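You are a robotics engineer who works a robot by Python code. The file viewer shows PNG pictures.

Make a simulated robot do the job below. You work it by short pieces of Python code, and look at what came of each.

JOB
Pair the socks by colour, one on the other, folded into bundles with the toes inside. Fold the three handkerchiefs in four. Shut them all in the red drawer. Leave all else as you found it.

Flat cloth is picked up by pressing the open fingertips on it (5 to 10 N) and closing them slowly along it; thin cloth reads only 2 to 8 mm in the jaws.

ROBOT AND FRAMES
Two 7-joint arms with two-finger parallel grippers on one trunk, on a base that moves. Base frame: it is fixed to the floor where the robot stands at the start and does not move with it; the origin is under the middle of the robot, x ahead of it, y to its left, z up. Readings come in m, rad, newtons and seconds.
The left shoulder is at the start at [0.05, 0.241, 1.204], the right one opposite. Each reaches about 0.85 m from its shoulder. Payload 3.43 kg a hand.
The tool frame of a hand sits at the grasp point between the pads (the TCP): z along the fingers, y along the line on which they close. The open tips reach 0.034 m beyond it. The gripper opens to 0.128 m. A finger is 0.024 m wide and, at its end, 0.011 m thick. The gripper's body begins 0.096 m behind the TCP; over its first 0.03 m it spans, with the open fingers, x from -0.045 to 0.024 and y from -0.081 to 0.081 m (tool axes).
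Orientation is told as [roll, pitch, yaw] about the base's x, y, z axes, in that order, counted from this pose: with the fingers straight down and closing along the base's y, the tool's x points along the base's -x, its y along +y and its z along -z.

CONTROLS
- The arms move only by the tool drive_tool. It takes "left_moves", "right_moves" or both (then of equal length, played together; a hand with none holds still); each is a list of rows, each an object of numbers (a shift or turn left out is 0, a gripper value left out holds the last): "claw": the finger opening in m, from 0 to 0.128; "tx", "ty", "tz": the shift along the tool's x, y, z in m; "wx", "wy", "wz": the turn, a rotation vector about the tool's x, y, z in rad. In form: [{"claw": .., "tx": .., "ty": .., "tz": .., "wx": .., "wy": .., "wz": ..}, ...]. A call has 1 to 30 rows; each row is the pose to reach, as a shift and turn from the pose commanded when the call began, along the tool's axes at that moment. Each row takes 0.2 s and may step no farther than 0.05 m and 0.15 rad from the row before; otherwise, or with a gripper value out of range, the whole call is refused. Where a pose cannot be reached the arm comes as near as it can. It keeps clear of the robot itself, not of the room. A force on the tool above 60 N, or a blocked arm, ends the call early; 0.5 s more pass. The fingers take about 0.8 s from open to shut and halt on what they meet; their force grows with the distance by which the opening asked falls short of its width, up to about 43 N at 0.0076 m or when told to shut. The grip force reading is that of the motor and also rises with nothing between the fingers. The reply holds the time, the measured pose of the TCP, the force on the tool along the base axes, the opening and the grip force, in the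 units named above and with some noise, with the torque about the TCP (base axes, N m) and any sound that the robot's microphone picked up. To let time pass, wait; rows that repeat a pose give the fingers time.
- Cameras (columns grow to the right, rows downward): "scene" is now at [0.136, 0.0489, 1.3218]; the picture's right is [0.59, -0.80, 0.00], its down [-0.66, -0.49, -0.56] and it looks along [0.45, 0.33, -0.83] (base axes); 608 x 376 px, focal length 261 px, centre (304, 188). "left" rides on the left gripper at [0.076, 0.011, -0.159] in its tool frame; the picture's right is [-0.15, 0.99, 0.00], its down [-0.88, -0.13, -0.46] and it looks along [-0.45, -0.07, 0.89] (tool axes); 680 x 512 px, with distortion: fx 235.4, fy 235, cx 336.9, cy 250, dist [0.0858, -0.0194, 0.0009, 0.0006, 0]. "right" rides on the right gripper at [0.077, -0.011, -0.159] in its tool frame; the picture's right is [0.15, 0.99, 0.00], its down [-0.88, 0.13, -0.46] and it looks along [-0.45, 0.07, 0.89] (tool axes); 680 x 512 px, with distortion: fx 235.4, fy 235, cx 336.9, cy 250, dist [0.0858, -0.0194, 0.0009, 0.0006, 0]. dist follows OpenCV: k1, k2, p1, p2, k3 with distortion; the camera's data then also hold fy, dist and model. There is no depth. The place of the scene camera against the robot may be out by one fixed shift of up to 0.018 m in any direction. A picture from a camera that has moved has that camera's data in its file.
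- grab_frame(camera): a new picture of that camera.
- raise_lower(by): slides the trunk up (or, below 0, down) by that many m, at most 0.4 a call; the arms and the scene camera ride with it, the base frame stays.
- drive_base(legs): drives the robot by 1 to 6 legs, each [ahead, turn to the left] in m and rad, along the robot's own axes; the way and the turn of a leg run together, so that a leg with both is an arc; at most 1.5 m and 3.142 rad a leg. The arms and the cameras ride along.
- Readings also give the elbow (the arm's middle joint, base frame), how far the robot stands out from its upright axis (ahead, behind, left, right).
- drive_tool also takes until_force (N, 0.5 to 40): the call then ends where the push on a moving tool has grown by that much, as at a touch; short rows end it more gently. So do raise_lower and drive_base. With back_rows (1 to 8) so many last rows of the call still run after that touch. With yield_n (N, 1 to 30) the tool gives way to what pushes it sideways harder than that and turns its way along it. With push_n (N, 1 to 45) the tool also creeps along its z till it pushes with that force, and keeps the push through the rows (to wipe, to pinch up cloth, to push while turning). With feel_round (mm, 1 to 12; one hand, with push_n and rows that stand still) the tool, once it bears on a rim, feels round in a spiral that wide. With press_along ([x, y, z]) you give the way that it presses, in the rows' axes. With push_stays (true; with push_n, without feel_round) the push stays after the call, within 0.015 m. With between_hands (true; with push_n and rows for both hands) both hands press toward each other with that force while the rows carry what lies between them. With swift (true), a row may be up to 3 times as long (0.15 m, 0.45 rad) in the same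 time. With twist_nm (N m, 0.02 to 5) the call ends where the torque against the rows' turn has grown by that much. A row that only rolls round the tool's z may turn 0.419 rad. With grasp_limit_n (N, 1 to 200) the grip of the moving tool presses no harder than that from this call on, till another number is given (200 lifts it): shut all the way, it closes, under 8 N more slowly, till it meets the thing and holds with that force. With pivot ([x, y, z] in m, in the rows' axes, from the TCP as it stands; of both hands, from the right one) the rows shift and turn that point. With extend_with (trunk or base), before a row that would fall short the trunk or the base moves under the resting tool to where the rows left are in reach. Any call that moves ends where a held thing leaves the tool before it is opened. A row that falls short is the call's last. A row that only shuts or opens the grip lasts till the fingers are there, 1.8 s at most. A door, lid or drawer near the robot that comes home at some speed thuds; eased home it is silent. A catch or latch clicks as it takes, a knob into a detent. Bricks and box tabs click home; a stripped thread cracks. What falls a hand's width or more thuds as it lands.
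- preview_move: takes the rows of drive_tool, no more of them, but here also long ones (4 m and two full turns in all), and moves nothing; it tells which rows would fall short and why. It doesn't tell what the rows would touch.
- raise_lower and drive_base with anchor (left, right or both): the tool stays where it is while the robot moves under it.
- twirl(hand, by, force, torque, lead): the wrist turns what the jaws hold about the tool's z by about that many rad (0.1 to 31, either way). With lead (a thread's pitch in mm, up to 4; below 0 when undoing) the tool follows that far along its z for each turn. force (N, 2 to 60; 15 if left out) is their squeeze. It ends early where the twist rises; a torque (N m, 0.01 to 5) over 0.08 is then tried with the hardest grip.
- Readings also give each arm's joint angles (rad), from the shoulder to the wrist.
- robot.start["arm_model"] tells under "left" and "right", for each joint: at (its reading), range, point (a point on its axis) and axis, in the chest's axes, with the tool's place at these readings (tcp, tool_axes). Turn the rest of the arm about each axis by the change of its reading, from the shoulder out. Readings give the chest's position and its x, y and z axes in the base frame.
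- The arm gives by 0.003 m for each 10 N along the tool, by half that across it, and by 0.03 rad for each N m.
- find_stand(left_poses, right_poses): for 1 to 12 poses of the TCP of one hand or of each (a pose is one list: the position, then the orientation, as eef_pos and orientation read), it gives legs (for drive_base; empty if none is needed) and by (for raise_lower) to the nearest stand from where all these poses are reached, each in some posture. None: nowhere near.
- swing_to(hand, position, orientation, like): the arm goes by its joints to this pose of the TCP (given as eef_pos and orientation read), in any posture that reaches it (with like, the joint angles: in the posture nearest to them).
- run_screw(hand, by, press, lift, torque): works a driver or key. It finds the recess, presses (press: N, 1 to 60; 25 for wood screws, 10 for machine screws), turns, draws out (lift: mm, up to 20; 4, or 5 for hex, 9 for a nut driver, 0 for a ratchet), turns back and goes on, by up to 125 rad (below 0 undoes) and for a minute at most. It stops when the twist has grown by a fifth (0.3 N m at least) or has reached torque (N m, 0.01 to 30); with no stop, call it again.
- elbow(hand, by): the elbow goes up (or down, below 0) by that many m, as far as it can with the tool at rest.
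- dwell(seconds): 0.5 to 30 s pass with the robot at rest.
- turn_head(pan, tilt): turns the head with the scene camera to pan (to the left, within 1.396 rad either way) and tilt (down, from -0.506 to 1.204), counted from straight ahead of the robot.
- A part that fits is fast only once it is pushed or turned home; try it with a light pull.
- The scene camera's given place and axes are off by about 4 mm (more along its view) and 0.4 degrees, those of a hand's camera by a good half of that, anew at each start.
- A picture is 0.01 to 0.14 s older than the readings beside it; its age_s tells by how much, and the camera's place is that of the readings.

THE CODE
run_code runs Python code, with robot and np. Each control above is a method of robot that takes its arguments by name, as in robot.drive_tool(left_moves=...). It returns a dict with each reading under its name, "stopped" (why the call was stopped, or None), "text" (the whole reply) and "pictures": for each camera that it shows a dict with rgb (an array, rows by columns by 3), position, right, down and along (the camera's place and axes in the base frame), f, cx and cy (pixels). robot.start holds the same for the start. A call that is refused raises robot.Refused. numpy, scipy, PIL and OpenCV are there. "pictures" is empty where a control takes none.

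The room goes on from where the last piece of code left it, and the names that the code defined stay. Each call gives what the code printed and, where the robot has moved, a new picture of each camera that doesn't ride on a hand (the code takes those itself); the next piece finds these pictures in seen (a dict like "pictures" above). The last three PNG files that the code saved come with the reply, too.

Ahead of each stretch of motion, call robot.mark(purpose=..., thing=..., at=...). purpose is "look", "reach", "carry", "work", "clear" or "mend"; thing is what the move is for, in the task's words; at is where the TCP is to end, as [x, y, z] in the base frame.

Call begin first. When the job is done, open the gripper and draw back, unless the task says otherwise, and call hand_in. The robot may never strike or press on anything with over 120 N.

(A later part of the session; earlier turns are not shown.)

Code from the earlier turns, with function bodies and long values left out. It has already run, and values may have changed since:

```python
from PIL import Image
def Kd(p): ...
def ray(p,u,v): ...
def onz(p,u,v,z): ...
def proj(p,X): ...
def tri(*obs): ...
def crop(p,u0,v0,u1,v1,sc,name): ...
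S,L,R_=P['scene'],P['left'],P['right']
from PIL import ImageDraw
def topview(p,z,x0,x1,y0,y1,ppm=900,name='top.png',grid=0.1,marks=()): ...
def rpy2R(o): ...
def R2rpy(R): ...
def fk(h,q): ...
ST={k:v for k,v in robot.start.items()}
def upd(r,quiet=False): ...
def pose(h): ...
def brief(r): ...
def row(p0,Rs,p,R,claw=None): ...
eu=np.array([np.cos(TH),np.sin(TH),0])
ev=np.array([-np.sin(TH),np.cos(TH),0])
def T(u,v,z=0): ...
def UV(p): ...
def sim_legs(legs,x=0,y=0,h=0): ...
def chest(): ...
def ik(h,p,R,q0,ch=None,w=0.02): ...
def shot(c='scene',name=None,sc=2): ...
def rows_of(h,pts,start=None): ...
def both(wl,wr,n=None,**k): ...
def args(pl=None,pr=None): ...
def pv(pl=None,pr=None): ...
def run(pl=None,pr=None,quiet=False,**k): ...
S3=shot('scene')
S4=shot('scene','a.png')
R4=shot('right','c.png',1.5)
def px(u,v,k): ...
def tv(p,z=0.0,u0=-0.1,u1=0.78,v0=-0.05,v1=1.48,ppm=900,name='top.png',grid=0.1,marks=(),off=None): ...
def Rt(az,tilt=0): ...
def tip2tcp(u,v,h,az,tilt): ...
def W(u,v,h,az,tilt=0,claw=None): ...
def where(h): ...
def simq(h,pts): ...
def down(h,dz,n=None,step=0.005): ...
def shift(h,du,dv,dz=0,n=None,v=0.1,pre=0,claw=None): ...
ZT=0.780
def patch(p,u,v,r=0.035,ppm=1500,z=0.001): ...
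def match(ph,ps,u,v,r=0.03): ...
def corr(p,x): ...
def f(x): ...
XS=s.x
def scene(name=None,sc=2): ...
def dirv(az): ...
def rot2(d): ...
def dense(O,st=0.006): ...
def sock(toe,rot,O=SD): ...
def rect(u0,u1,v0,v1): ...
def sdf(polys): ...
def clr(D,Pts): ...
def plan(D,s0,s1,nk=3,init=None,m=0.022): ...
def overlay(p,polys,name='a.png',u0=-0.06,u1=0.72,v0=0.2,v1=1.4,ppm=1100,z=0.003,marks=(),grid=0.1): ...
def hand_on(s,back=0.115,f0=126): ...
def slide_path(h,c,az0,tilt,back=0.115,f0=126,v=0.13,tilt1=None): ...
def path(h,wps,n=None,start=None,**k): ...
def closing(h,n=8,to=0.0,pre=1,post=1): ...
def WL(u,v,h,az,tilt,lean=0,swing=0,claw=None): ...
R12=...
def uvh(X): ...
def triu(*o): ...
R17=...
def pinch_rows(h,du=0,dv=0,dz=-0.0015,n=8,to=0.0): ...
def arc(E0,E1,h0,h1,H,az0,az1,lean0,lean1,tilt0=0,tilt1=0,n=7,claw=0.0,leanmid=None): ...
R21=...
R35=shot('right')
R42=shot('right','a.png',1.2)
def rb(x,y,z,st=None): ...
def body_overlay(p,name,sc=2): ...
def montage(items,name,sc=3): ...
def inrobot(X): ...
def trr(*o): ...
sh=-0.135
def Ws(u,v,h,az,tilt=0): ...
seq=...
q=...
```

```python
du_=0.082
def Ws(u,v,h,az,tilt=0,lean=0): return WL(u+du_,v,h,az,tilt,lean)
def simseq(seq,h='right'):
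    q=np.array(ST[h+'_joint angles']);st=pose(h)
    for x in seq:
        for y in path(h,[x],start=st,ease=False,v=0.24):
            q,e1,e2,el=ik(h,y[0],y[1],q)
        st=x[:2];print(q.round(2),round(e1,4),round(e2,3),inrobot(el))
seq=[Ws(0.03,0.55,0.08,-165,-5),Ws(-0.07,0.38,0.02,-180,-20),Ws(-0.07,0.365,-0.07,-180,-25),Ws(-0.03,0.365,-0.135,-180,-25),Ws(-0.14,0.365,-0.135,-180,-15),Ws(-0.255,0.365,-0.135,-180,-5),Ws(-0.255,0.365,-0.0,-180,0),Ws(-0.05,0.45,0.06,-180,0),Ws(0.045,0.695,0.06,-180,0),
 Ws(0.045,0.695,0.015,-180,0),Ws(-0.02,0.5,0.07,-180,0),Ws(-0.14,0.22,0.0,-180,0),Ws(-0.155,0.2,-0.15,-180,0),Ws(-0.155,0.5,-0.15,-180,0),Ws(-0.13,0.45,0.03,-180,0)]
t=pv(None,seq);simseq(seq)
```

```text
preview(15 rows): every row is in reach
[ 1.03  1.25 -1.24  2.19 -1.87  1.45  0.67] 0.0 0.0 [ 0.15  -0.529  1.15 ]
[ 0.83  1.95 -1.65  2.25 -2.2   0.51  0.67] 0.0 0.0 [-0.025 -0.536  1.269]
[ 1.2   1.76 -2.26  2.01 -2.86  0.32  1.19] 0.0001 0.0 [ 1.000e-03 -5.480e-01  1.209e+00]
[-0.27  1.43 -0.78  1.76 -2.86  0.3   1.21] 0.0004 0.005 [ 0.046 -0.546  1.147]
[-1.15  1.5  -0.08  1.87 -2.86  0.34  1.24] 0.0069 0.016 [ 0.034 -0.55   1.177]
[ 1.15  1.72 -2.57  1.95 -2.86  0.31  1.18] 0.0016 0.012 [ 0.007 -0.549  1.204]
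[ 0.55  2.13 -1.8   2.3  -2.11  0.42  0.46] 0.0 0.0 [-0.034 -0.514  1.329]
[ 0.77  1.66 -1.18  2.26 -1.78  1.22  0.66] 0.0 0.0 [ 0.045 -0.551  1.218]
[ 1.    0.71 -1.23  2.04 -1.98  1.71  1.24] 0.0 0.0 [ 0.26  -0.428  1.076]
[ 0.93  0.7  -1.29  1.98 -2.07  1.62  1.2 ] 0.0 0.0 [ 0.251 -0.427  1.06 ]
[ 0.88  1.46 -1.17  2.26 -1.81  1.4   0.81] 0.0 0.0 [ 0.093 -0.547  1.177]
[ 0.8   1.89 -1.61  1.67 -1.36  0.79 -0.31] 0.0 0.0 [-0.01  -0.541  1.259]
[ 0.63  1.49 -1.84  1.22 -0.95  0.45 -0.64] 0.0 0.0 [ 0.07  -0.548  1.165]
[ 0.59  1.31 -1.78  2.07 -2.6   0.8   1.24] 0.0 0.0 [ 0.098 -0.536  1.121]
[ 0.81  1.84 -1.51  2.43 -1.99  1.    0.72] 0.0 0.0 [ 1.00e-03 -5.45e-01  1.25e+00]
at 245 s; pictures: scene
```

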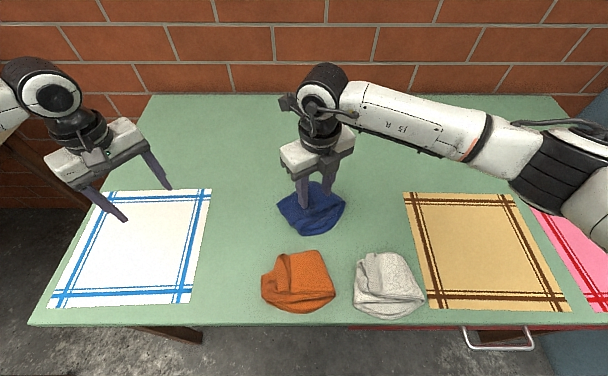

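```python
q0=np.array(ST['right_joint angles']);print(q0)
c,A=chest()
def jpath(h,q0,q1,du=0,n=11):
    for s in np.linspace(0,1,n):
        p,R,pts=fk(h,q0+(q1-q0)*s);p=A@p+c;R=A@R
        tip=p+R[:,2]*0.034;cam=p+R@[0.09,0,-0.159]
        print(round(s,1),'tip',uvh(tip)-[du,0,0],'cam',uvh(cam)-[du,0,0],'elb',inrobot(A@pts[3]+c))
for h_,u_ in((0.06,-0.06),(0.10,-0.03)):
    tg=Ws(u_,0.44,h_,0,15)
    q1,e1,e2,el=ik('right',tg[0],tg[1],np.array([0.2,1.1,-0.4,2.2,0.9,-1.3,0.3]));print(q1.round(2),e1,e2,inrobot(el))
    jpath('right',q0,q1,du_)
seq=[Ws(-0.07,0.48,-0.07,0,25),Ws(-0.03,0.495,-0.135,0,25),Ws(-0.14,0.495,-0.135,0,15),Ws(-0.255,0.495,-0.135,0,5),Ws(-0.255,0.495,-0.04,0,0),Ws(-0.1,0.42,0.03,0,0),Ws(0.045,0.695,0.06,0,0),
 Ws(0.045,0.695,0.015,0,0),Ws(-0.02,0.5,0.07,0,0),Ws(-0.14,0.22,0.0,0,0),Ws(-0.155,0.2,-0.15,0,0),Ws(-0.155,0.5,-0.15,0,0),Ws(-0.13,0.45,0.03,0,0)]
q=q1;st=tg[:2]
for x in seq:
    for y in path('right',[x],start=st,ease=False,v=0.24): q,e1,e2,el=ik('right',y[0],y[1],q)
    st=x[:2];print(q.round(2),round(e1,4),round(e2,3),inrobot(el))
```

```text
[ 1.187  0.197 -1.375  1.401 -1.958  1.613  0.606]
[ 0.34  1.95 -1.04  2.42  1.03 -0.68  0.89] 3.4127910999512684e-05 0.00027302918030774176 [ 0.024 -0.535  1.301]
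0.0 tip [0.138 0.835 0.049] cam [0.215 0.882 0.242] elb [ 0.335 -0.283  1.093]
0.1 tip [0.084 0.859 0.043] cam [0.205 0.832 0.216] elb [ 0.314 -0.336  1.075]
0.2 tip [0.053 0.876 0.073] cam [0.193 0.776 0.198] elb [ 0.284 -0.387  1.065]
0.3 tip [0.053 0.875 0.12 ] cam [0.178 0.715 0.184] elb [ 0.248 -0.432  1.064]
0.4 tip [0.08  0.85  0.164] cam [0.155 0.651 0.171] elb [ 0.208 -0.472  1.072]
0.5 tip [0.119 0.799 0.189] cam [0.122 0.588 0.159] elb [ 0.166 -0.505  1.091]
0.6 tip [0.152 0.728 0.186] cam [0.076 0.532 0.15 ] elb [ 0.126 -0.529  1.12 ]
0.7 tip [0.159 0.645 0.158] cam [0.018 0.486 0.148] elb [ 0.09  -0.545  1.157]
0.8 tip [0.129 0.563 0.117] cam [-0.05   0.455  0.159] elb [ 0.059 -0.551  1.201]
0.9 tip [0.057 0.491 0.079] cam [-0.12   0.439  0.184] elb [ 0.037 -0.548  1.25 ]
1.0 tip [-0.05   0.44   0.063] cam [-0.187  0.44   0.226] elb [ 0.024 -0.535  1.301]
[ 0.42  1.95 -0.89  2.39  1.29 -0.82  0.73] 3.204066232340139e-05 0.00021530451439318978 [ 0.018 -0.535  1.301]
0.0 tip [0.138 0.835 0.049] cam [0.215 0.882 0.242] elb [ 0.335 -0.283  1.093]
0.1 tip [0.088 0.867 0.053] cam [0.208 0.833 0.225] elb [ 0.315 -0.336  1.078]
0.2 tip [0.066 0.888 0.098] cam [0.202 0.777 0.219] elb [ 0.287 -0.387  1.069]
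0.3 tip [0.08  0.884 0.161] cam [0.195 0.713 0.214] elb [ 0.252 -0.432  1.069]
0.4 tip [0.121 0.849 0.216] cam [0.179 0.645 0.209] elb [ 0.213 -0.472  1.078]
0.5 tip [0.17  0.785 0.246] cam [0.152 0.578 0.2  ] elb [ 0.171 -0.505  1.097]
0.6 tip [0.206 0.702 0.244] cam [0.11  0.519 0.193] elb [ 0.131 -0.529  1.125]
0.7 tip [0.211 0.614 0.214] cam [0.052 0.474 0.191] elb [ 0.093 -0.545  1.161]
0.8 tip [0.175 0.535 0.167] cam [-0.016  0.445  0.2  ] elb [ 0.061 -0.551  1.204]
0.9 tip [0.095 0.475 0.124] cam [-0.088  0.434  0.225] elb [ 0.035 -0.548  1.251]
1.0 tip [-0.02   0.44   0.103] cam [-0.157  0.44   0.266] elb [ 0.018 -0.535  1.301]
[ 0.23  1.54 -1.39  2.26 -0.03 -0.73  1.59] 0.0 0.0 [ 0.058 -0.55   1.176]
[ 0.28  1.29 -1.39  2.01  0.04 -0.72  1.5 ] 0.0 0.0 [ 0.08  -0.533  1.104]
[ 0.18  1.39 -1.47  2.14  0.03 -0.76  1.54] 0.0 0.0 [ 0.063 -0.542  1.13 ]
[ 0.04  1.44 -1.57  2.21 -0.06 -0.77  1.62] 0.0 0.0 [ 0.05  -0.545  1.144]
[ 0.08  1.73 -1.51  2.51  0.2  -0.79  1.45] 0.001 0.003 [ 0.046 -0.55   1.233]
[ 0.21  1.88 -0.94  2.29  1.31 -0.83  0.64] 0.0 0.0 [ 0.042 -0.541  1.285]
[ 0.79  0.62 -0.98  2.04  1.03 -1.88  1.15] 0.0 0.0 [ 0.241 -0.408  1.028]
[ 0.72  0.63 -1.03  1.98  0.94 -1.78  1.1 ] 0.0 0.0 [ 0.228 -0.409  1.015]
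[ 0.54  1.43 -0.81  2.26  1.31 -1.45  0.8 ] 0.0 0.0 [ 0.089 -0.546  1.162]
[ 0.51  1.9  -1.42  1.67  1.9  -0.69 -0.35] 0.0 0.0 [ 0.011 -0.541  1.277]
[ 0.39  1.49 -1.57  1.22  2.14 -0.47 -0.61] 0.0 0.0 [ 0.065 -0.548  1.163]
[ 0.36  1.32 -1.53  2.07  0.56 -0.83  1.17] 0.0 0.0 [ 0.083 -0.536  1.114]
[ 0.56  1.86 -1.3   2.43  1.15 -0.93  0.76] 0.0 0.0 [ 0.015 -0.544  1.266]
at 245 s; pictures: none, as the robot has not moved
```

```python
robot.mark(purpose='clear',thing='blue sock bundle',at=list(W(0.24,0.80,0.10,-148)[0]))
run(None,path('right',[W(0.24,0.80,0.10,-148)],n=4),quiet=True)
S54=scene()
robot.mark(purpose='reach',thing='handle of the red drawer',at=list(W(-0.03,0.495,-0.135,0,25)[0]))
r=upd(robot.drive_base(legs=[[-0.082,0]]),True);print(ST['robot x, y, heading'],UV(ST['robot x, y, heading']))
c,A=chest();q0=np.array(ST['right_joint angles'])
tg=W(-0.03,0.45,0.09,0,15)
q1,e1,e2,el=ik('right',tg[0],tg[1],np.array([0.42,1.7,-0.8,2.39,1.2,-1.0,0.73]));print(q1.round(2),e1,inrobot(el))
jpath('right',q0,q1)
try:
    r=upd(robot.swing_to(hand='right',position=[float(x) for x in tg[0]],orientation=[float(x) for x in R2rpy(tg[1])],like=[float(x) for x in q1]))
    R55=shot('right','c.png',1.5)
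except robot.Refused as e: print('refused',e)
```

```text
[0.1761, 0.8524, 0.089] [-0.34014055  0.84350304]
[ 0.44  1.88 -0.91  2.4   1.22 -0.87  0.79] 7.090379633015793e-06 [ 0.03  -0.54   1.281]
0.0 tip [0.156 0.798 0.1  ] cam [0.232 0.845 0.294] elb [ 0.343 -0.307  1.12 ]
0.1 tip [0.108 0.839 0.101] cam [0.222 0.805 0.277] elb [ 0.322 -0.354  1.102]
0.2 tip [0.082 0.868 0.142] cam [0.213 0.757 0.269] elb [ 0.293 -0.399  1.09 ]
0.3 tip [0.089 0.871 0.202] cam [0.202 0.701 0.261] elb [ 0.259 -0.44   1.087]
0.4 tip [0.123 0.844 0.256] cam [0.186 0.64  0.25 ] elb [ 0.22  -0.475  1.091]
0.5 tip [0.169 0.787 0.284] cam [0.159 0.58  0.234] elb [ 0.18  -0.505  1.105]
0.6 tip [0.206 0.711 0.277] cam [0.117 0.527 0.217] elb [ 0.141 -0.527  1.127]
0.7 tip [0.214 0.628 0.237] cam [0.059 0.486 0.205] elb [ 0.105 -0.543  1.157]
0.8 tip [0.18  0.551 0.179] cam [-0.01   0.459  0.204] elb [ 0.073 -0.55   1.194]
0.9 tip [0.099 0.489 0.123] cam [-0.085  0.447  0.22 ] elb [ 0.048 -0.549  1.236]
1.0 tip [-0.02   0.45   0.093] cam [-0.157  0.45   0.256] elb [ 0.03  -0.54   1.281]
t=252.8 stopped=None
  left [0.593, 1.2331, 0.8853] [0.003, -0.002, 0.951] F [-0.3, -1.1, -0.1] open 0.0907 gf 0.1 q [1.271, 1.101, -1.452, 1.766, 1.407, -1.454, 1.531] elb [0.334, 1.378, 1.16]
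  right [0.5192, 0.4857, 0.9058] [0.0, -0.262, 0.084] F [0.4, 0.7, 3.3] open 0.05 gf 0.1 q [0.422, 1.883, -0.894, 2.395, 1.222, -0.862, 0.791] elb [0.254, 0.317, 1.283]
  > stops so far: 1
at 253 s; pictures: scene, c.png
```

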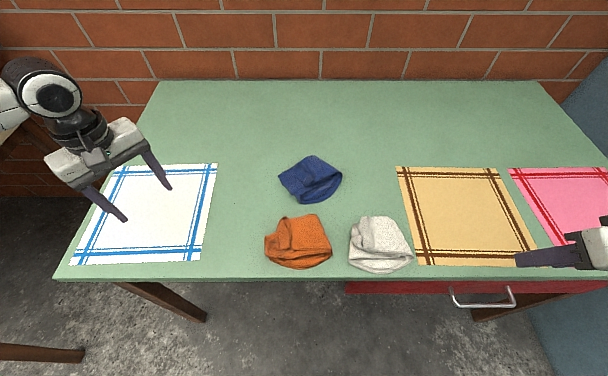

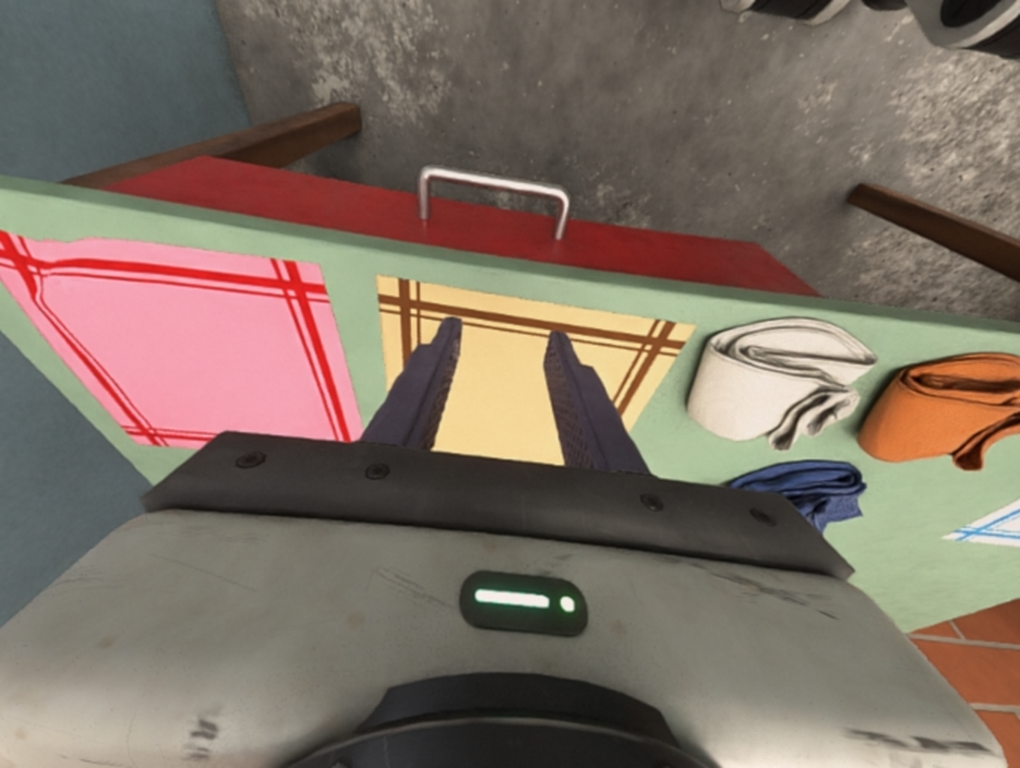

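```python
S55=scene()
print('L corner',triu((R55,*px(563,194,1.5)),(R4,76,149.5),(R_,584.5,321.5)))
print('L base',triu((R55,*px(559,238,1.5)),(R4,88.5,178.5),(R_,576,337.5)))
print('R corner',triu((R55,*px(426,172,1.5)),(S55,513.5,305.5),(corr(S3,XS),184,200.5)))
print('R base',triu((R55,*px(424,218,1.5)),(corr(S3,XS),187.3,190.3)))
print('front BL',triu((R55,*px(757,242,1.5)),(R4,269,194.5)),'BR',triu((R55,*px(207,156,1.5)),(R_,375,304.5)))
print('table edge top',uvh(onz(R55,*px(500,266,1.5),ZT)))
crop(R55,250,90,420,200,6,'a.png')
```

```text
L corner (array([-0.048,  0.493, -0.121]), [0.0002, 0.0005, 0.0005])
L base (array([-0.007,  0.498, -0.12 ]), [0.0013, 0.0014, 0.0015])
R corner (array([-0.049,  0.361, -0.12 ]), [0.0026, 0.0044, 0.0023])
R base (array([-0.004,  0.358, -0.12 ]), [0.0009, 0.0009])
front BL (array([-0.009,  0.744, -0.188]), [0.0007, 0.0007]) BR (array([ 0.   ,  0.113, -0.19 ]), [0.0016, 0.0016])
table edge top [-0.023  0.441  0.   ]
at 253 s; pictures: a.png
```

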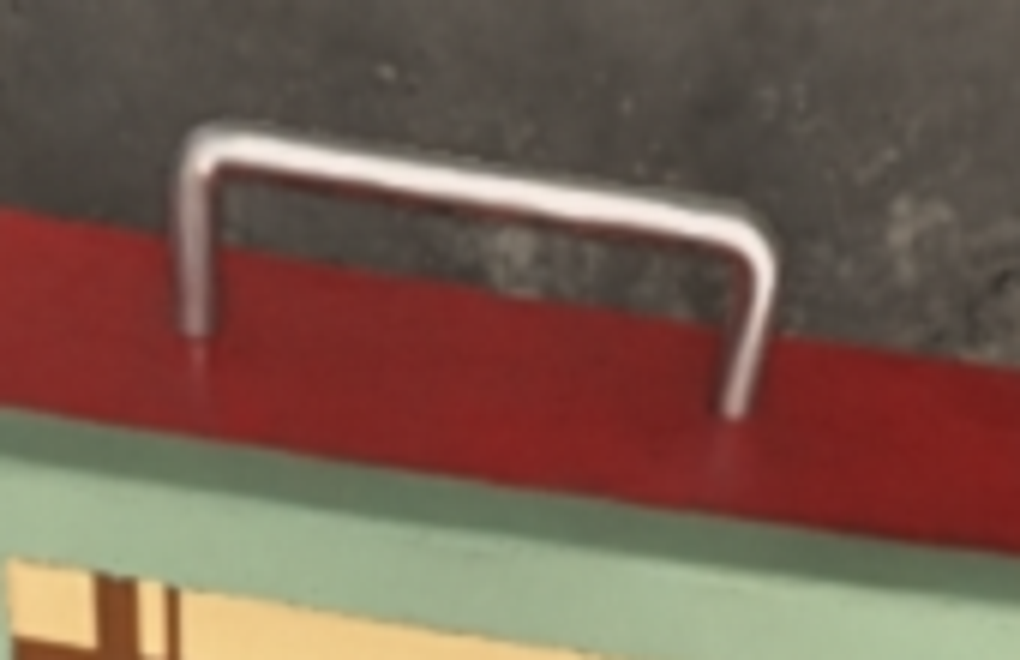

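```python
HB=np.array([-0.051,0.428,-0.120])
def Wh(back,du=0,lean=35,claw=None):
    a=np.radians(lean);return WL(HB[0]+du+(0.014-back)*np.sin(a),HB[1]+du*0.009,HB[2]-(0.014-back)*np.cos(a),90.5,0,lean,claw=claw)
wr=[WL(-0.085,0.435,0.03,45,8,15,claw=0.04),Wh(0.07,claw=0.04),Wh(0.03)]
b=path('right',wr,v=0.15)
test=b+[Wh(0),Wh(0,-0.1),Wh(0,-0.225),Wh(0.06,-0.225)]
t=pv(None,test);simq('right',test[::2])
if 'short' not in t:
    run(None,b);R56=shot('right','c.png',1.5)
    im=Image.open('c.png');d=ImageDraw.Draw(im)
    for v in(0.36,0.428,0.495):
        u_,v_=proj(R56,T(HB[0],v,HB[2]))[0]*1.5;d.ellipse([u_-3,v_-3,u_+3,v_+3],fill=(255,0,255))
    im.save('c.png')
```

```text
preview(23 rows): every row is in reach
right 0 [ 0.42  1.89 -0.9   2.4   1.21 -0.86  0.78] 0.0 0.0 elbow uvz [-0.31  0.3 ] 1.28
right 4 [ 0.24  1.87 -1.13  2.48  0.56 -0.76  0.42] 0.0 0.0 elbow uvz [-0.29  0.3 ] 1.28
right 8 [ 0.11  1.57 -1.51  2.09 -0.75 -0.67  0.63] 0.0 0.0 elbow uvz [-0.28  0.29] 1.18
right 11 [-0.3   1.43 -1.83  1.94 -1.34 -1.24  1.04] 0.0 0.0 elbow uvz [-0.31  0.3 ] 1.15
t=257.1 stopped=None
  left [0.5929, 1.2332, 0.8853] [0.003, -0.002, 0.951] F [-0.4, -1.2, -0.1] open 0.0907 gf 0.0 q [1.271, 1.101, -1.452, 1.766, 1.407, -1.454, 1.531] elb [0.334, 1.378, 1.16]
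  right [0.4698, 0.4602, 0.7009] [-0.611, -0.004, 1.663] F [1.0, 0.7, 2.6] open 0.041 gf 0.0 q [0.148, 1.484, -1.494, 1.995, -0.7, -0.623, 0.59] elb [0.285, 0.313, 1.158]
  > right joints allow a turn about the tool's z of: [2.443, -3.665]
  > stops so far: 1
at 257 s; pictures: scene, c.png
```

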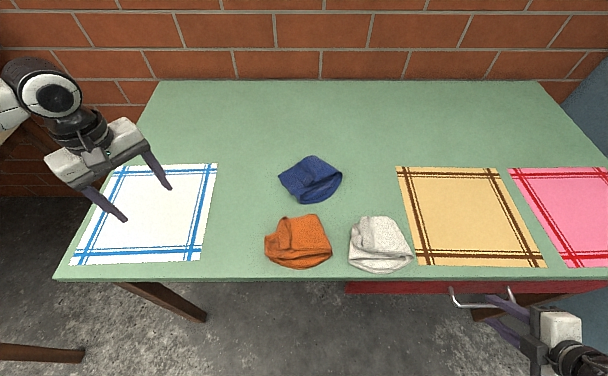

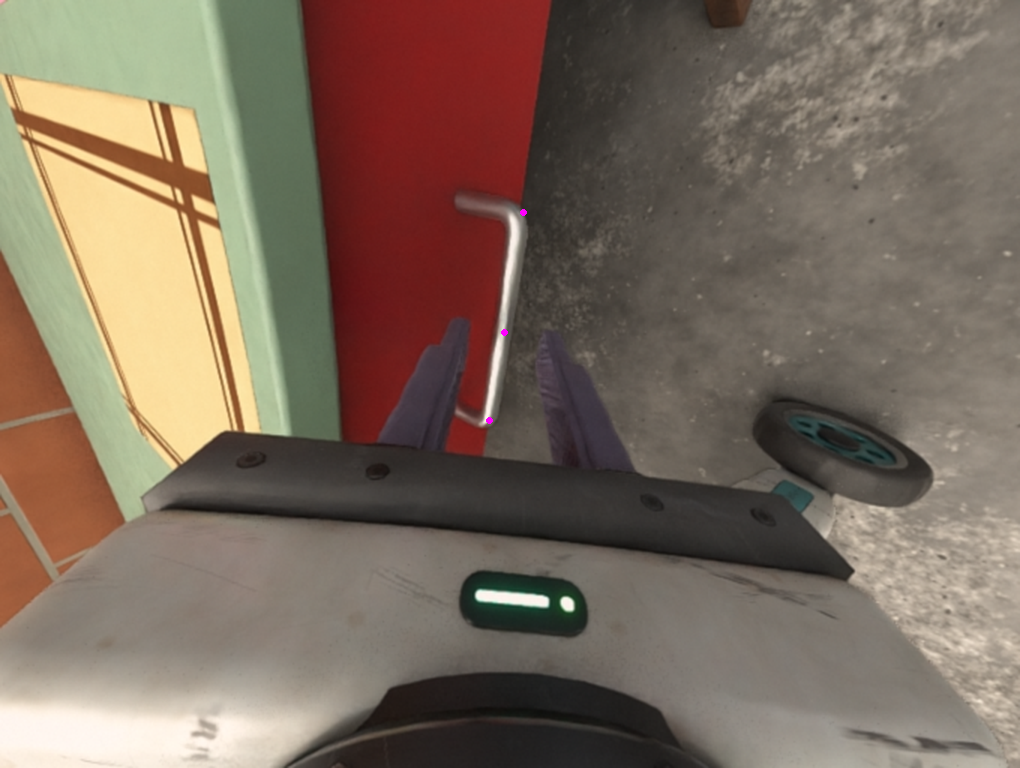

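```python
HB=np.array([-0.0495,0.428,-0.119])
b=path('right',[Wh(-0.002)],n=4);b+=[(b[-1][0],b[-1][1],0.0)]
run(None,b)
if 0.005<ST['right_opening']<0.016:
    robot.mark(purpose='work',thing='pull the red drawer open',at=list(Wh(-0.002,-0.22)[0]))
    p,R=pose('right');d=-(eu+0.009*ev)
    b=path('right',[(p+d*0.22,R,None)],v=0.08)
    run(None,b,yield_n=6);print(where('right'))
    R57=shot('right','c.png',1.5)
```

```text
t=259.0 stopped=None
  left [0.5929, 1.233, 0.8853] [0.003, -0.002, 0.951] F [-0.4, -1.1, 0.0] open 0.0907 gf 0.1 q [1.271, 1.101, -1.452, 1.766, 1.407, -1.454, 1.531] elb [0.334, 1.378, 1.16]
  right [0.4896, 0.4616, 0.6751] [-0.611, 0.005, 1.663] F [1.0, -0.4, 3.6] open 0.0115 gf 43.1 q [0.176, 1.391, -1.475, 1.887, -0.642, -0.588, 0.534] elb [0.291, 0.319, 1.131]
  > right joints allow a turn about the tool's z of: [2.618, -3.665]
  > stops so far: 1
t=262.6 stopped=None
  left [0.5929, 1.2332, 0.8854] [0.004, -0.002, 0.953] F [-0.4, -1.3, -0.2] open 0.0907 gf 0.1 q [1.271, 1.101, -1.452, 1.766, 1.408, -1.454, 1.529] elb [0.333, 1.378, 1.16]
  right [0.3044, 0.4441, 0.6764] [-0.723, 0.012, 1.66] F [49.9, 4.6, 2.6] open 0.0115 gf 43.5 q [-0.253, 1.325, -1.651, 1.803, -1.29, -1.131, 1.025] elb [0.251, 0.321, 1.113]
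  > right joints allow a turn about the tool's z of: [1.92, -4.014]
  > the trunk leant on something, up to 48 N
  > hardest press of base, trunk or arm so far: 47 N
  > stops so far: 1
[-0.2236  0.427  -0.1291]
at 263 s; hardest press of base, trunk or arm so far: 47 N; pictures: scene, c.png
```

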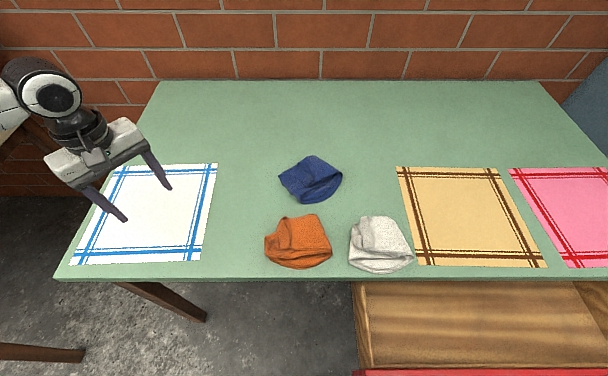

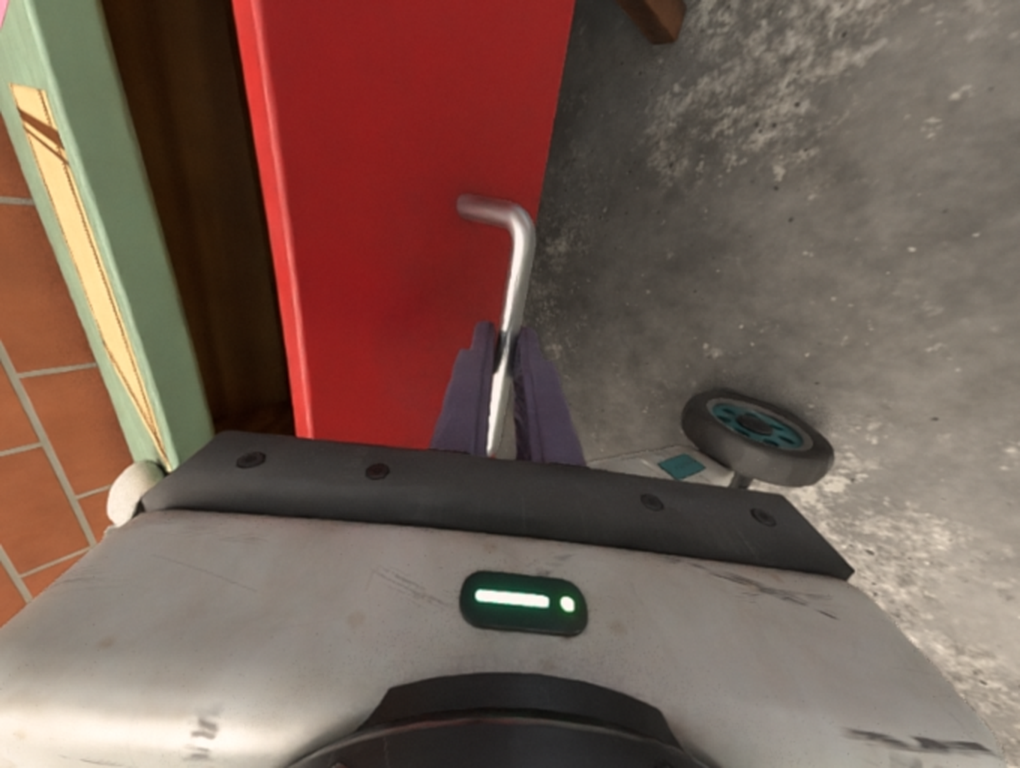

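```python
robot.mark(purpose='mend',thing='red drawer, off the trunk',at=list(pose('right')[0]+0.025*eu))
p,R=pose('right');d=(eu+0.009*ev)
run(None,[(p+d*x,R,None) for x in(0.012,0.024,0.032,0.035)]);print(where('right'),ST['robot x, y, heading'],ST['chest position'])
```

```text
t=263.6 stopped=None
  left [0.5928, 1.2335, 0.8847] [0.003, -0.002, 0.951] F [-0.2, -1.4, -0.2] open 0.0907 gf 0.0 q [1.271, 1.101, -1.452, 1.766, 1.407, -1.454, 1.529] elb [0.334, 1.378, 1.16]
  right [0.3052, 0.4443, 0.6774] [-0.656, 0.014, 1.66] F [-1.8, 0.4, 17.2] open 0.0115 gf 43.1 q [-0.232, 1.367, -1.641, 1.859, -1.229, -1.049, 0.983] elb [0.255, 0.318, 1.125]
  > right joints allow a turn about the tool's z of: [1.92, -4.014]
  > the trunk leant on something, up to 47 N
  > hardest press of base, trunk or arm so far: 47 N
  > stops so far: 1
[-0.2246  0.4273 -0.1296] [0.1756, 0.8524, 0.089] [0.1776, 0.8545, 1.2049]
at 264 s; hardest press of base, trunk or arm so far: 47 N; pictures: scene
```

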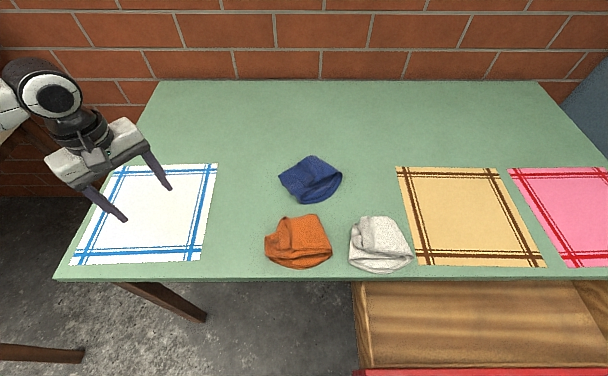

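```python
p,R=pose('right')
run(None,[(p+d*x+[0,0,z],R,None) for x,z in((0.004,0.002),(0.009,0.004),(0.014,0.004),(0.016,0.004))]);print(where('right'))
S58=scene()
for name,uv_,z in(('front top',(450,371),0.745),('left wall top',(353,330),0.73),('floor left',(366,330),0.605),('floor right',(590,305),0.605)): print(name,uvh(onz(S58,*uv_,z)))
crop(S58,320,260,608,376,4,'a.png')
```

```text
t=264.7 stopped=None
  left [0.5928, 1.2332, 0.8854] [0.003, -0.002, 0.951] F [-0.3, -1.4, -0.2] open 0.0907 gf 0.1 q [1.271, 1.101, -1.452, 1.768, 1.407, -1.454, 1.531] elb [0.334, 1.378, 1.16]
  right [0.3187, 0.4455, 0.6775] [-0.641, 0.014, 1.66] F [-5.4, 1.6, 6.5] open 0.0115 gf 42.8 q [-0.208, 1.388, -1.621, 1.887, -1.189, -1.0, 0.951] elb [0.259, 0.316, 1.131]
  > right joints allow a turn about the tool's z of: [1.92, -3.84]
  > hardest press of base, trunk or arm so far: 47 N
  > stops so far: 1
[-0.2114  0.4273 -0.1298]
front top [-0.181  0.591 -0.035]
left wall top [-0.114  0.756 -0.05 ]
floor left [-0.099  0.703 -0.175]
floor right [-0.04   0.125 -0.175]
at 265 s; hardest press of base, trunk or arm so far: 47 N; pictures: scene, a.png
```

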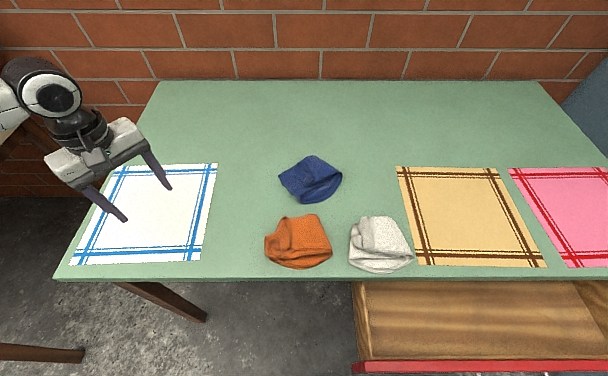

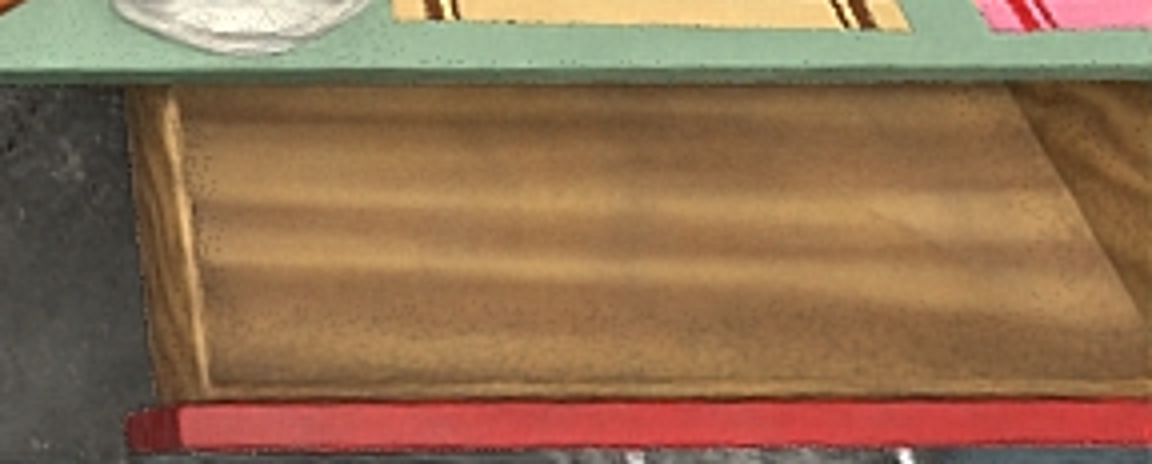

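```python
robot.mark(purpose='work',thing='pull the red drawer open',at=list(pose('right')[0]-0.02*eu))
r=upd(robot.drive_base(legs=[[-0.02,0]]));print(where('right'),UV(ST['robot x, y, heading']))
S59=scene();tv(S59,z=0.012,u0=-0.1,u1=0.35,v0=0.55,v1=1.05,ppm=2400,grid=0.05,name='a.png');
```

```text
t=265.9 stopped=None
  left [0.5731, 1.2317, 0.885] [0.004, -0.002, 0.953] F [-0.1, -0.7, 0.0] open 0.0907 gf 0.0 q [1.271, 1.103, -1.452, 1.768, 1.407, -1.454, 1.531] elb [0.313, 1.377, 1.1601]
  right [0.3039, 0.4441, 0.6775] [-0.646, 0.012, 1.66] F [3.7, 1.9, 5.8] open 0.0115 gf 43.2 q [-0.202, 1.389, -1.616, 1.885, -1.189, -0.995, 0.953] elb [0.24, 0.315, 1.131]
  > hardest press of base, trunk or arm so far: 47 N
  > stops so far: 1
[-0.2262  0.427  -0.1297] [-0.35765509  0.84526113]
at 266 s; hardest press of base, trunk or arm so far: 47 N; pictures: scene, a.png
```

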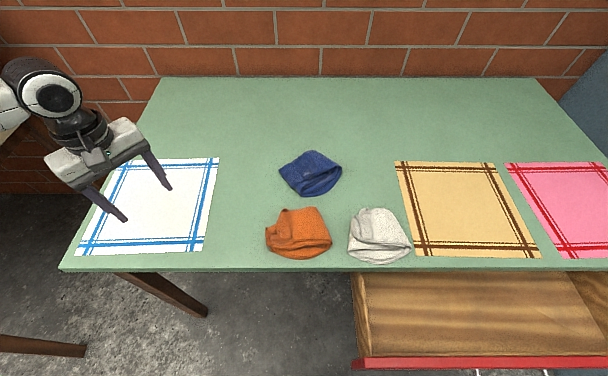

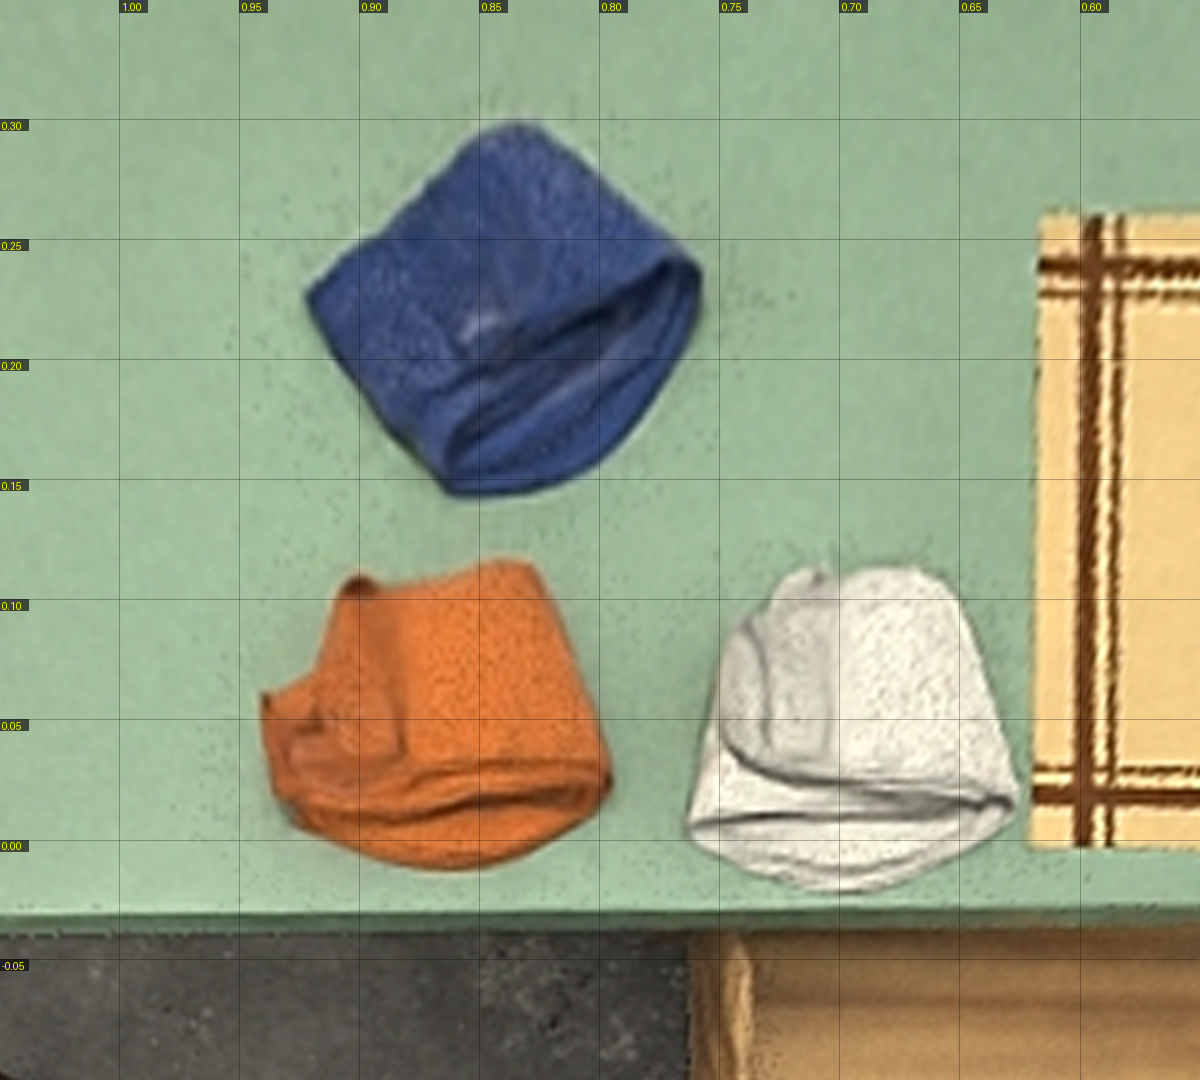

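```python
p,R=pose('right')
b=[(p,R,0.04)]
wr=[(p-R[:,2]*0.05,R,0.04),WL(-0.25,0.40,-0.02,70,0,18),WL(-0.12,0.43,0.035,35,0,3),WL(0.0,0.60,0.075,8,0,0,claw=0.065),WL(0.052,0.692,0.05,0,0,0,claw=0.065)]
b+=path('right',wr,v=0.18,claw0=0.04)
t=pv(None,b);simq('right',b)
if 'short' not in t:
    robot.mark(purpose='reach',thing='white sock bundle',at=list(W(0.052,0.692,0.017,0)[0]))
    run(None,b);R60=shot('right');crop(R60,150,50,530,320,3,'c.png')
    overlay(R60,[],name='a.png',u0=-0.06,u1=0.16,v0=0.58,v1=0.82,ppm=4000,grid=0.05,z=0.018,marks=[where('right')])
```

```text
preview(24 rows): right hand would fall short: row 23, 24 (row 23: joint 1, 2 at its end (1 is at the shoulder); short by 0.024 m and 0.035 rad; another posture of the arm reaches the last pose; with extend_with the robot looks for a place from which the rows are in reach)
right 0 [-0.2   1.39 -1.62  1.89 -1.19 -1.    0.95] 0.0 0.0 elbow uvz [-0.32  0.3 ] 1.13
right 4 [-0.25  1.64 -1.65  2.18 -1.1  -1.01  0.97] 0.0 0.0 elbow uvz [-0.31  0.29] 1.21
right 8 [-0.22  1.99 -1.4   2.45 -0.49 -0.66  0.96] 0.0 0.0 elbow uvz [-0.28  0.31] 1.31
right 12 [-0.58  2.34 -0.62  2.41  0.46 -0.34  1.03] 0.0 0.0 elbow uvz [-0.18  0.37] 1.37
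right 16 [-0.67  2.57 -0.16  2.32  1.55 -0.34  0.72] 0.0 0.0 elbow uvz [-0.13  0.43] 1.39
right 20 [-0.98  2.57  0.52  2.11  1.73 -0.75  1.11] 0.0 0.0 elbow uvz [-0.07  0.44] 1.34
right 23 [-1.15  2.57  0.72  2.    1.67 -0.81  1.25] 0.0182 0.078 elbow uvz [-0.05  0.45] 1.3
at 266 s; hardest press of base, trunk or arm so far: 47 N; pictures: scene
```

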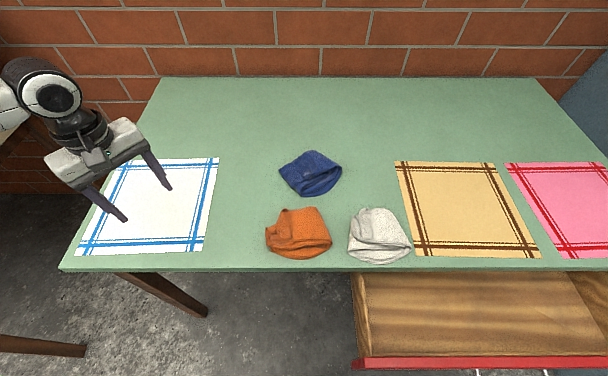

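```python
p,R=pose('right')
for name,mid in (('A',[WL(-0.265,0.43,-0.06,85,0,5),WL(-0.24,0.44,-0.018,70,-8,-15),WL(-0.12,0.48,0.0,40,-8,-8),WL(-0.04,0.57,0.05,15,-3,0)]),
                 ('B',[WL(-0.265,0.44,-0.06,85,0,0),WL(-0.24,0.46,-0.018,75,0,-22),WL(-0.12,0.52,-0.005,45,-8,-10),WL(-0.04,0.60,0.05,15,-3,0)])):
    wr=[(p-R[:,2]*0.035,R,0.04)]+mid+[WL(0.052,0.692,0.05,0,0,0,claw=0.065)]
    b=[(p,R,0.04)]+path('right',wr,v=0.2,w=0.6,claw0=0.04)
    t=pv(None,b[:30]);simq('right',b);globals()['b'+name]=b
```

```text
preview(25 rows): every row is in reach
right 0 [-0.2   1.39 -1.62  1.89 -1.19 -1.    0.95] 0.0 0.0 elbow uvz [-0.32  0.3 ] 1.13
right 4 [-0.2   1.65 -1.58  2.19 -0.92 -0.8   0.79] 0.0 0.0 elbow uvz [-0.3   0.29] 1.21
right 8 [-0.41  1.89 -1.01  2.38  0.32 -0.56  0.07] 0.0 0.0 elbow uvz [-0.26  0.3 ] 1.27
right 12 [-0.59  1.98 -0.45  2.29  1.31 -0.73 -0.24] 0.0 0.0 elbow uvz [-0.22  0.32] 1.29
right 16 [-0.85  2.02  0.09  2.22  1.48 -0.84  0.26] 0.0 0.0 elbow uvz [-0.19  0.33] 1.28
right 20 [-1.02  2.39  0.49  2.2   1.56 -0.82  1.03] 0.0 0.0 elbow uvz [-0.1  0.4] 1.31
right 24 [-1.15  2.57  0.72  2.    1.67 -0.81  1.25] 0.0182 0.078 elbow uvz [-0.05  0.45] 1.3
preview(26 rows): every row is in reach
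right 0 [-0.2   1.39 -1.62  1.89 -1.19 -1.    0.95] 0.0 0.0 elbow uvz [-0.32  0.3 ] 1.13
right 4 [-0.19  1.64 -1.58  2.19 -0.92 -0.81  0.78] 0.0 0.0 elbow uvz [-0.3   0.29] 1.21
right 8 [-0.37  1.83 -1.03  2.35  0.39 -0.55 -0.08] 0.0 0.0 elbow uvz [-0.27  0.3 ] 1.26
right 12 [-0.48  1.8  -0.46  2.24  1.45 -0.9  -0.57] 0.0 0.0 elbow uvz [-0.26  0.3 ] 1.25
right 16 [-0.05  1.21 -0.41  2.23  1.17 -1.6  -0.01] 0.0 0.0 elbow uvz [-0.29  0.32] 1.09
right 20 [ 0.29  0.88 -0.5   2.29  1.03 -1.94  0.59] 0.0 0.0 elbow uvz [-0.23  0.37] 1.01
right 24 [ 0.62  0.5  -0.74  1.95  0.85 -2.01  0.92] 0.0 0.0 elbow uvz [-0.13  0.47] 0.99
right 25 [ 0.64  0.47 -0.75  1.92  0.83 -2.    0.93] 0.0 0.0 elbow uvz [-0.13  0.48] 0.99
at 266 s; hardest press of base, trunk or arm so far: 47 N; pictures: scene
```

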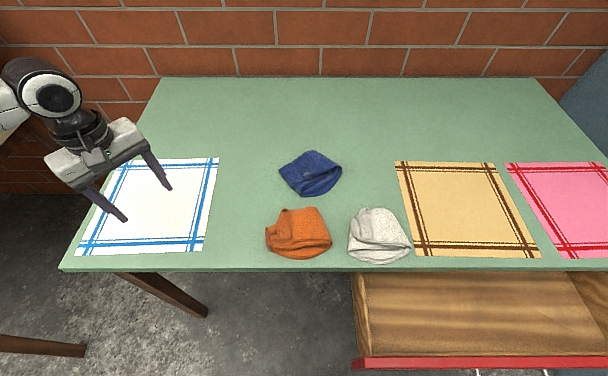

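```python
robot.mark(purpose='reach',thing='white sock bundle',at=list(W(0.052,0.692,0.017,0)[0]))
run(None,bB);R60=shot('right');crop(R60,150,50,530,320,3,'c.png')
overlay(R60,[],name='a.png',u0=-0.06,u1=0.16,v0=0.58,v1=0.82,ppm=4000,grid=0.05,z=0.018,marks=[where('right')])
```

```text
t=272.9 stopped=None
  left [0.5729, 1.2317, 0.8853] [0.004, -0.002, 0.953] F [0.1, -0.3, -0.3] open 0.0907 gf 0.0 q [1.271, 1.103, -1.452, 1.768, 1.407, -1.454, 1.531] elb [0.313, 1.377, 1.1601]
  right [0.5786, 0.7331, 0.8639] [-0.002, -0.002, 0.084] F [2.8, 0.8, 2.5] open 0.0659 gf 0.1 q [0.86, 0.623, -1.049, 1.92, 1.052, -1.799, 1.091] elb [0.449, 0.4681, 1.042]
  > right joints allow a turn about the tool's z of: [2.094, -4.189]
  > hardest press of base, trunk or arm so far: 47 N
  > stops so far: 1
at 273 s; hardest press of base, trunk or arm so far: 47 N; pictures: scene, c.png, a.png
```

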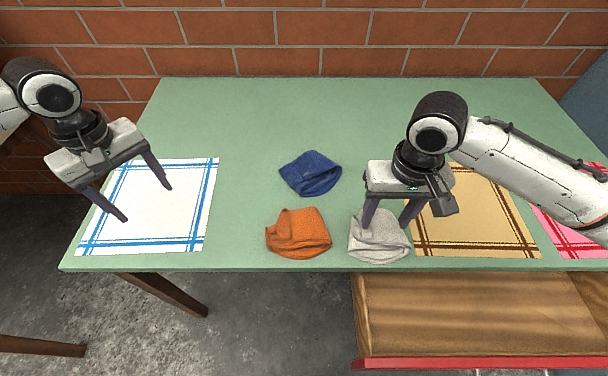

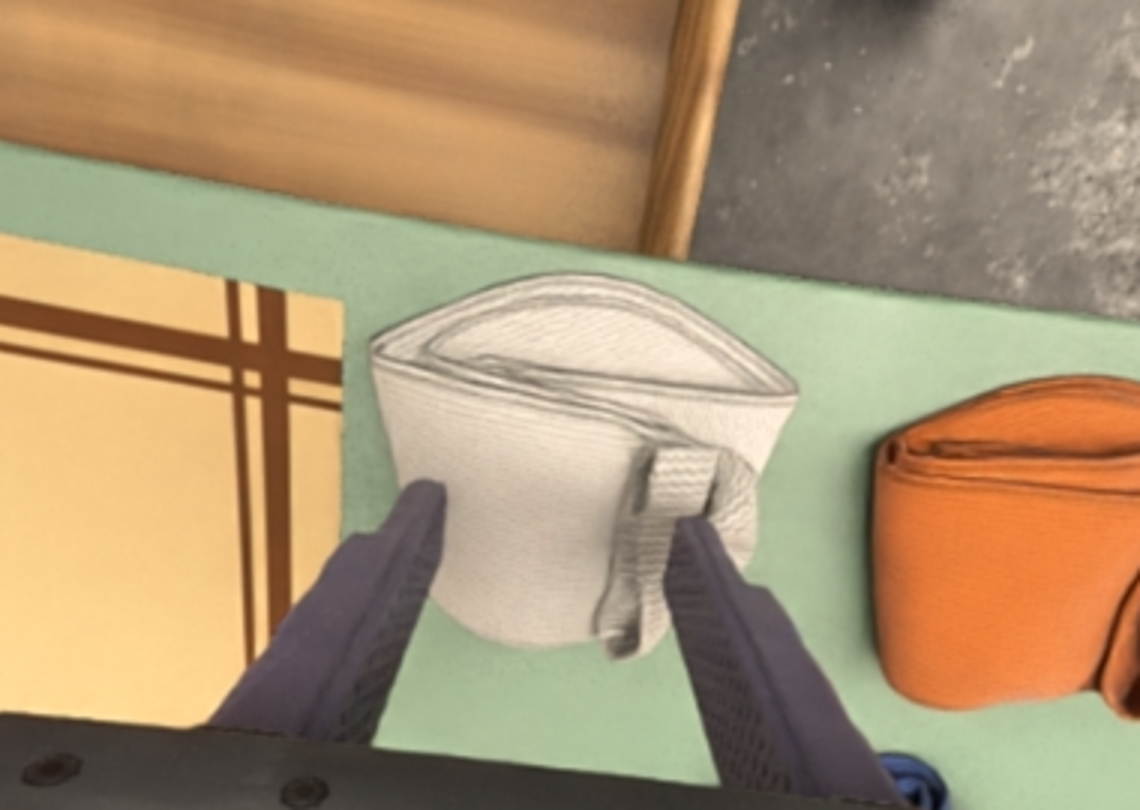

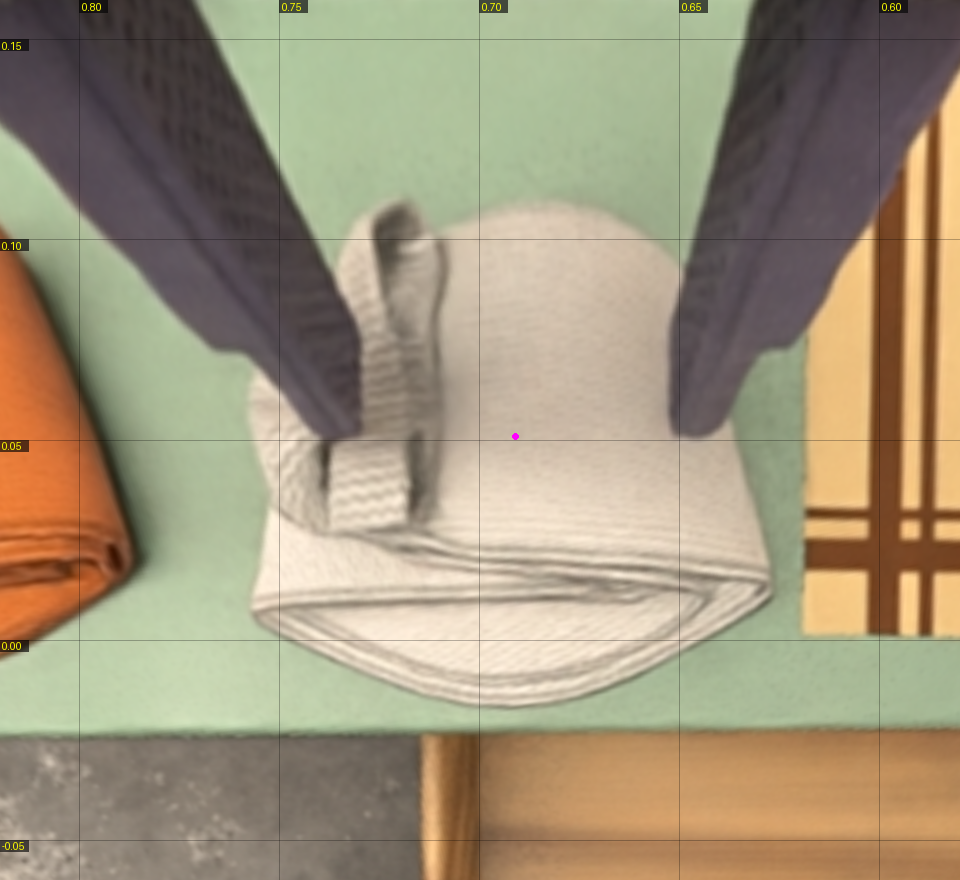

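```python
run(None,path('right',[W(0.055,0.692,0.03,0)],n=3),quiet=True)
run(None,down('right',0.026,n=7),until_force=6,quiet=True);print(where('right'))
run(None,pinch_rows('right',0,0,dz=-0.002,n=7));print(where('right'))
R61=shot('right');crop(R61,180,100,480,300,4,'b.png');S61=scene();crop(S61,310,170,450,280,7,'c.png')
```

```text
[0.0556 0.6928 0.0172]
t=280.1 stopped=None
  left [0.5727, 1.2317, 0.8853] [0.004, -0.002, 0.953] F [0.1, -0.2, -0.1] open 0.0907 gf 0.0 q [1.271, 1.101, -1.452, 1.768, 1.407, -1.454, 1.531] elb [0.313, 1.377, 1.1601]
  right [0.5833, 0.7354, 0.8313] [0.004, 0.0, 0.082] F [1.8, 0.1, 8.2] open 0.0148 gf 41.5 q [0.815, 0.611, -1.077, 1.857, 0.995, -1.726, 1.052] elb [0.442, 0.471, 1.031]
  > right joints allow a turn about the tool's z of: [2.094, -4.189]
  > hardest press of base, trunk or arm so far: 47 N
  > stops so far: 1
[0.056  0.6933 0.0173]
at 280 s; hardest press of base, trunk or arm so far: 47 N; pictures: scene, b.png, c.png
```

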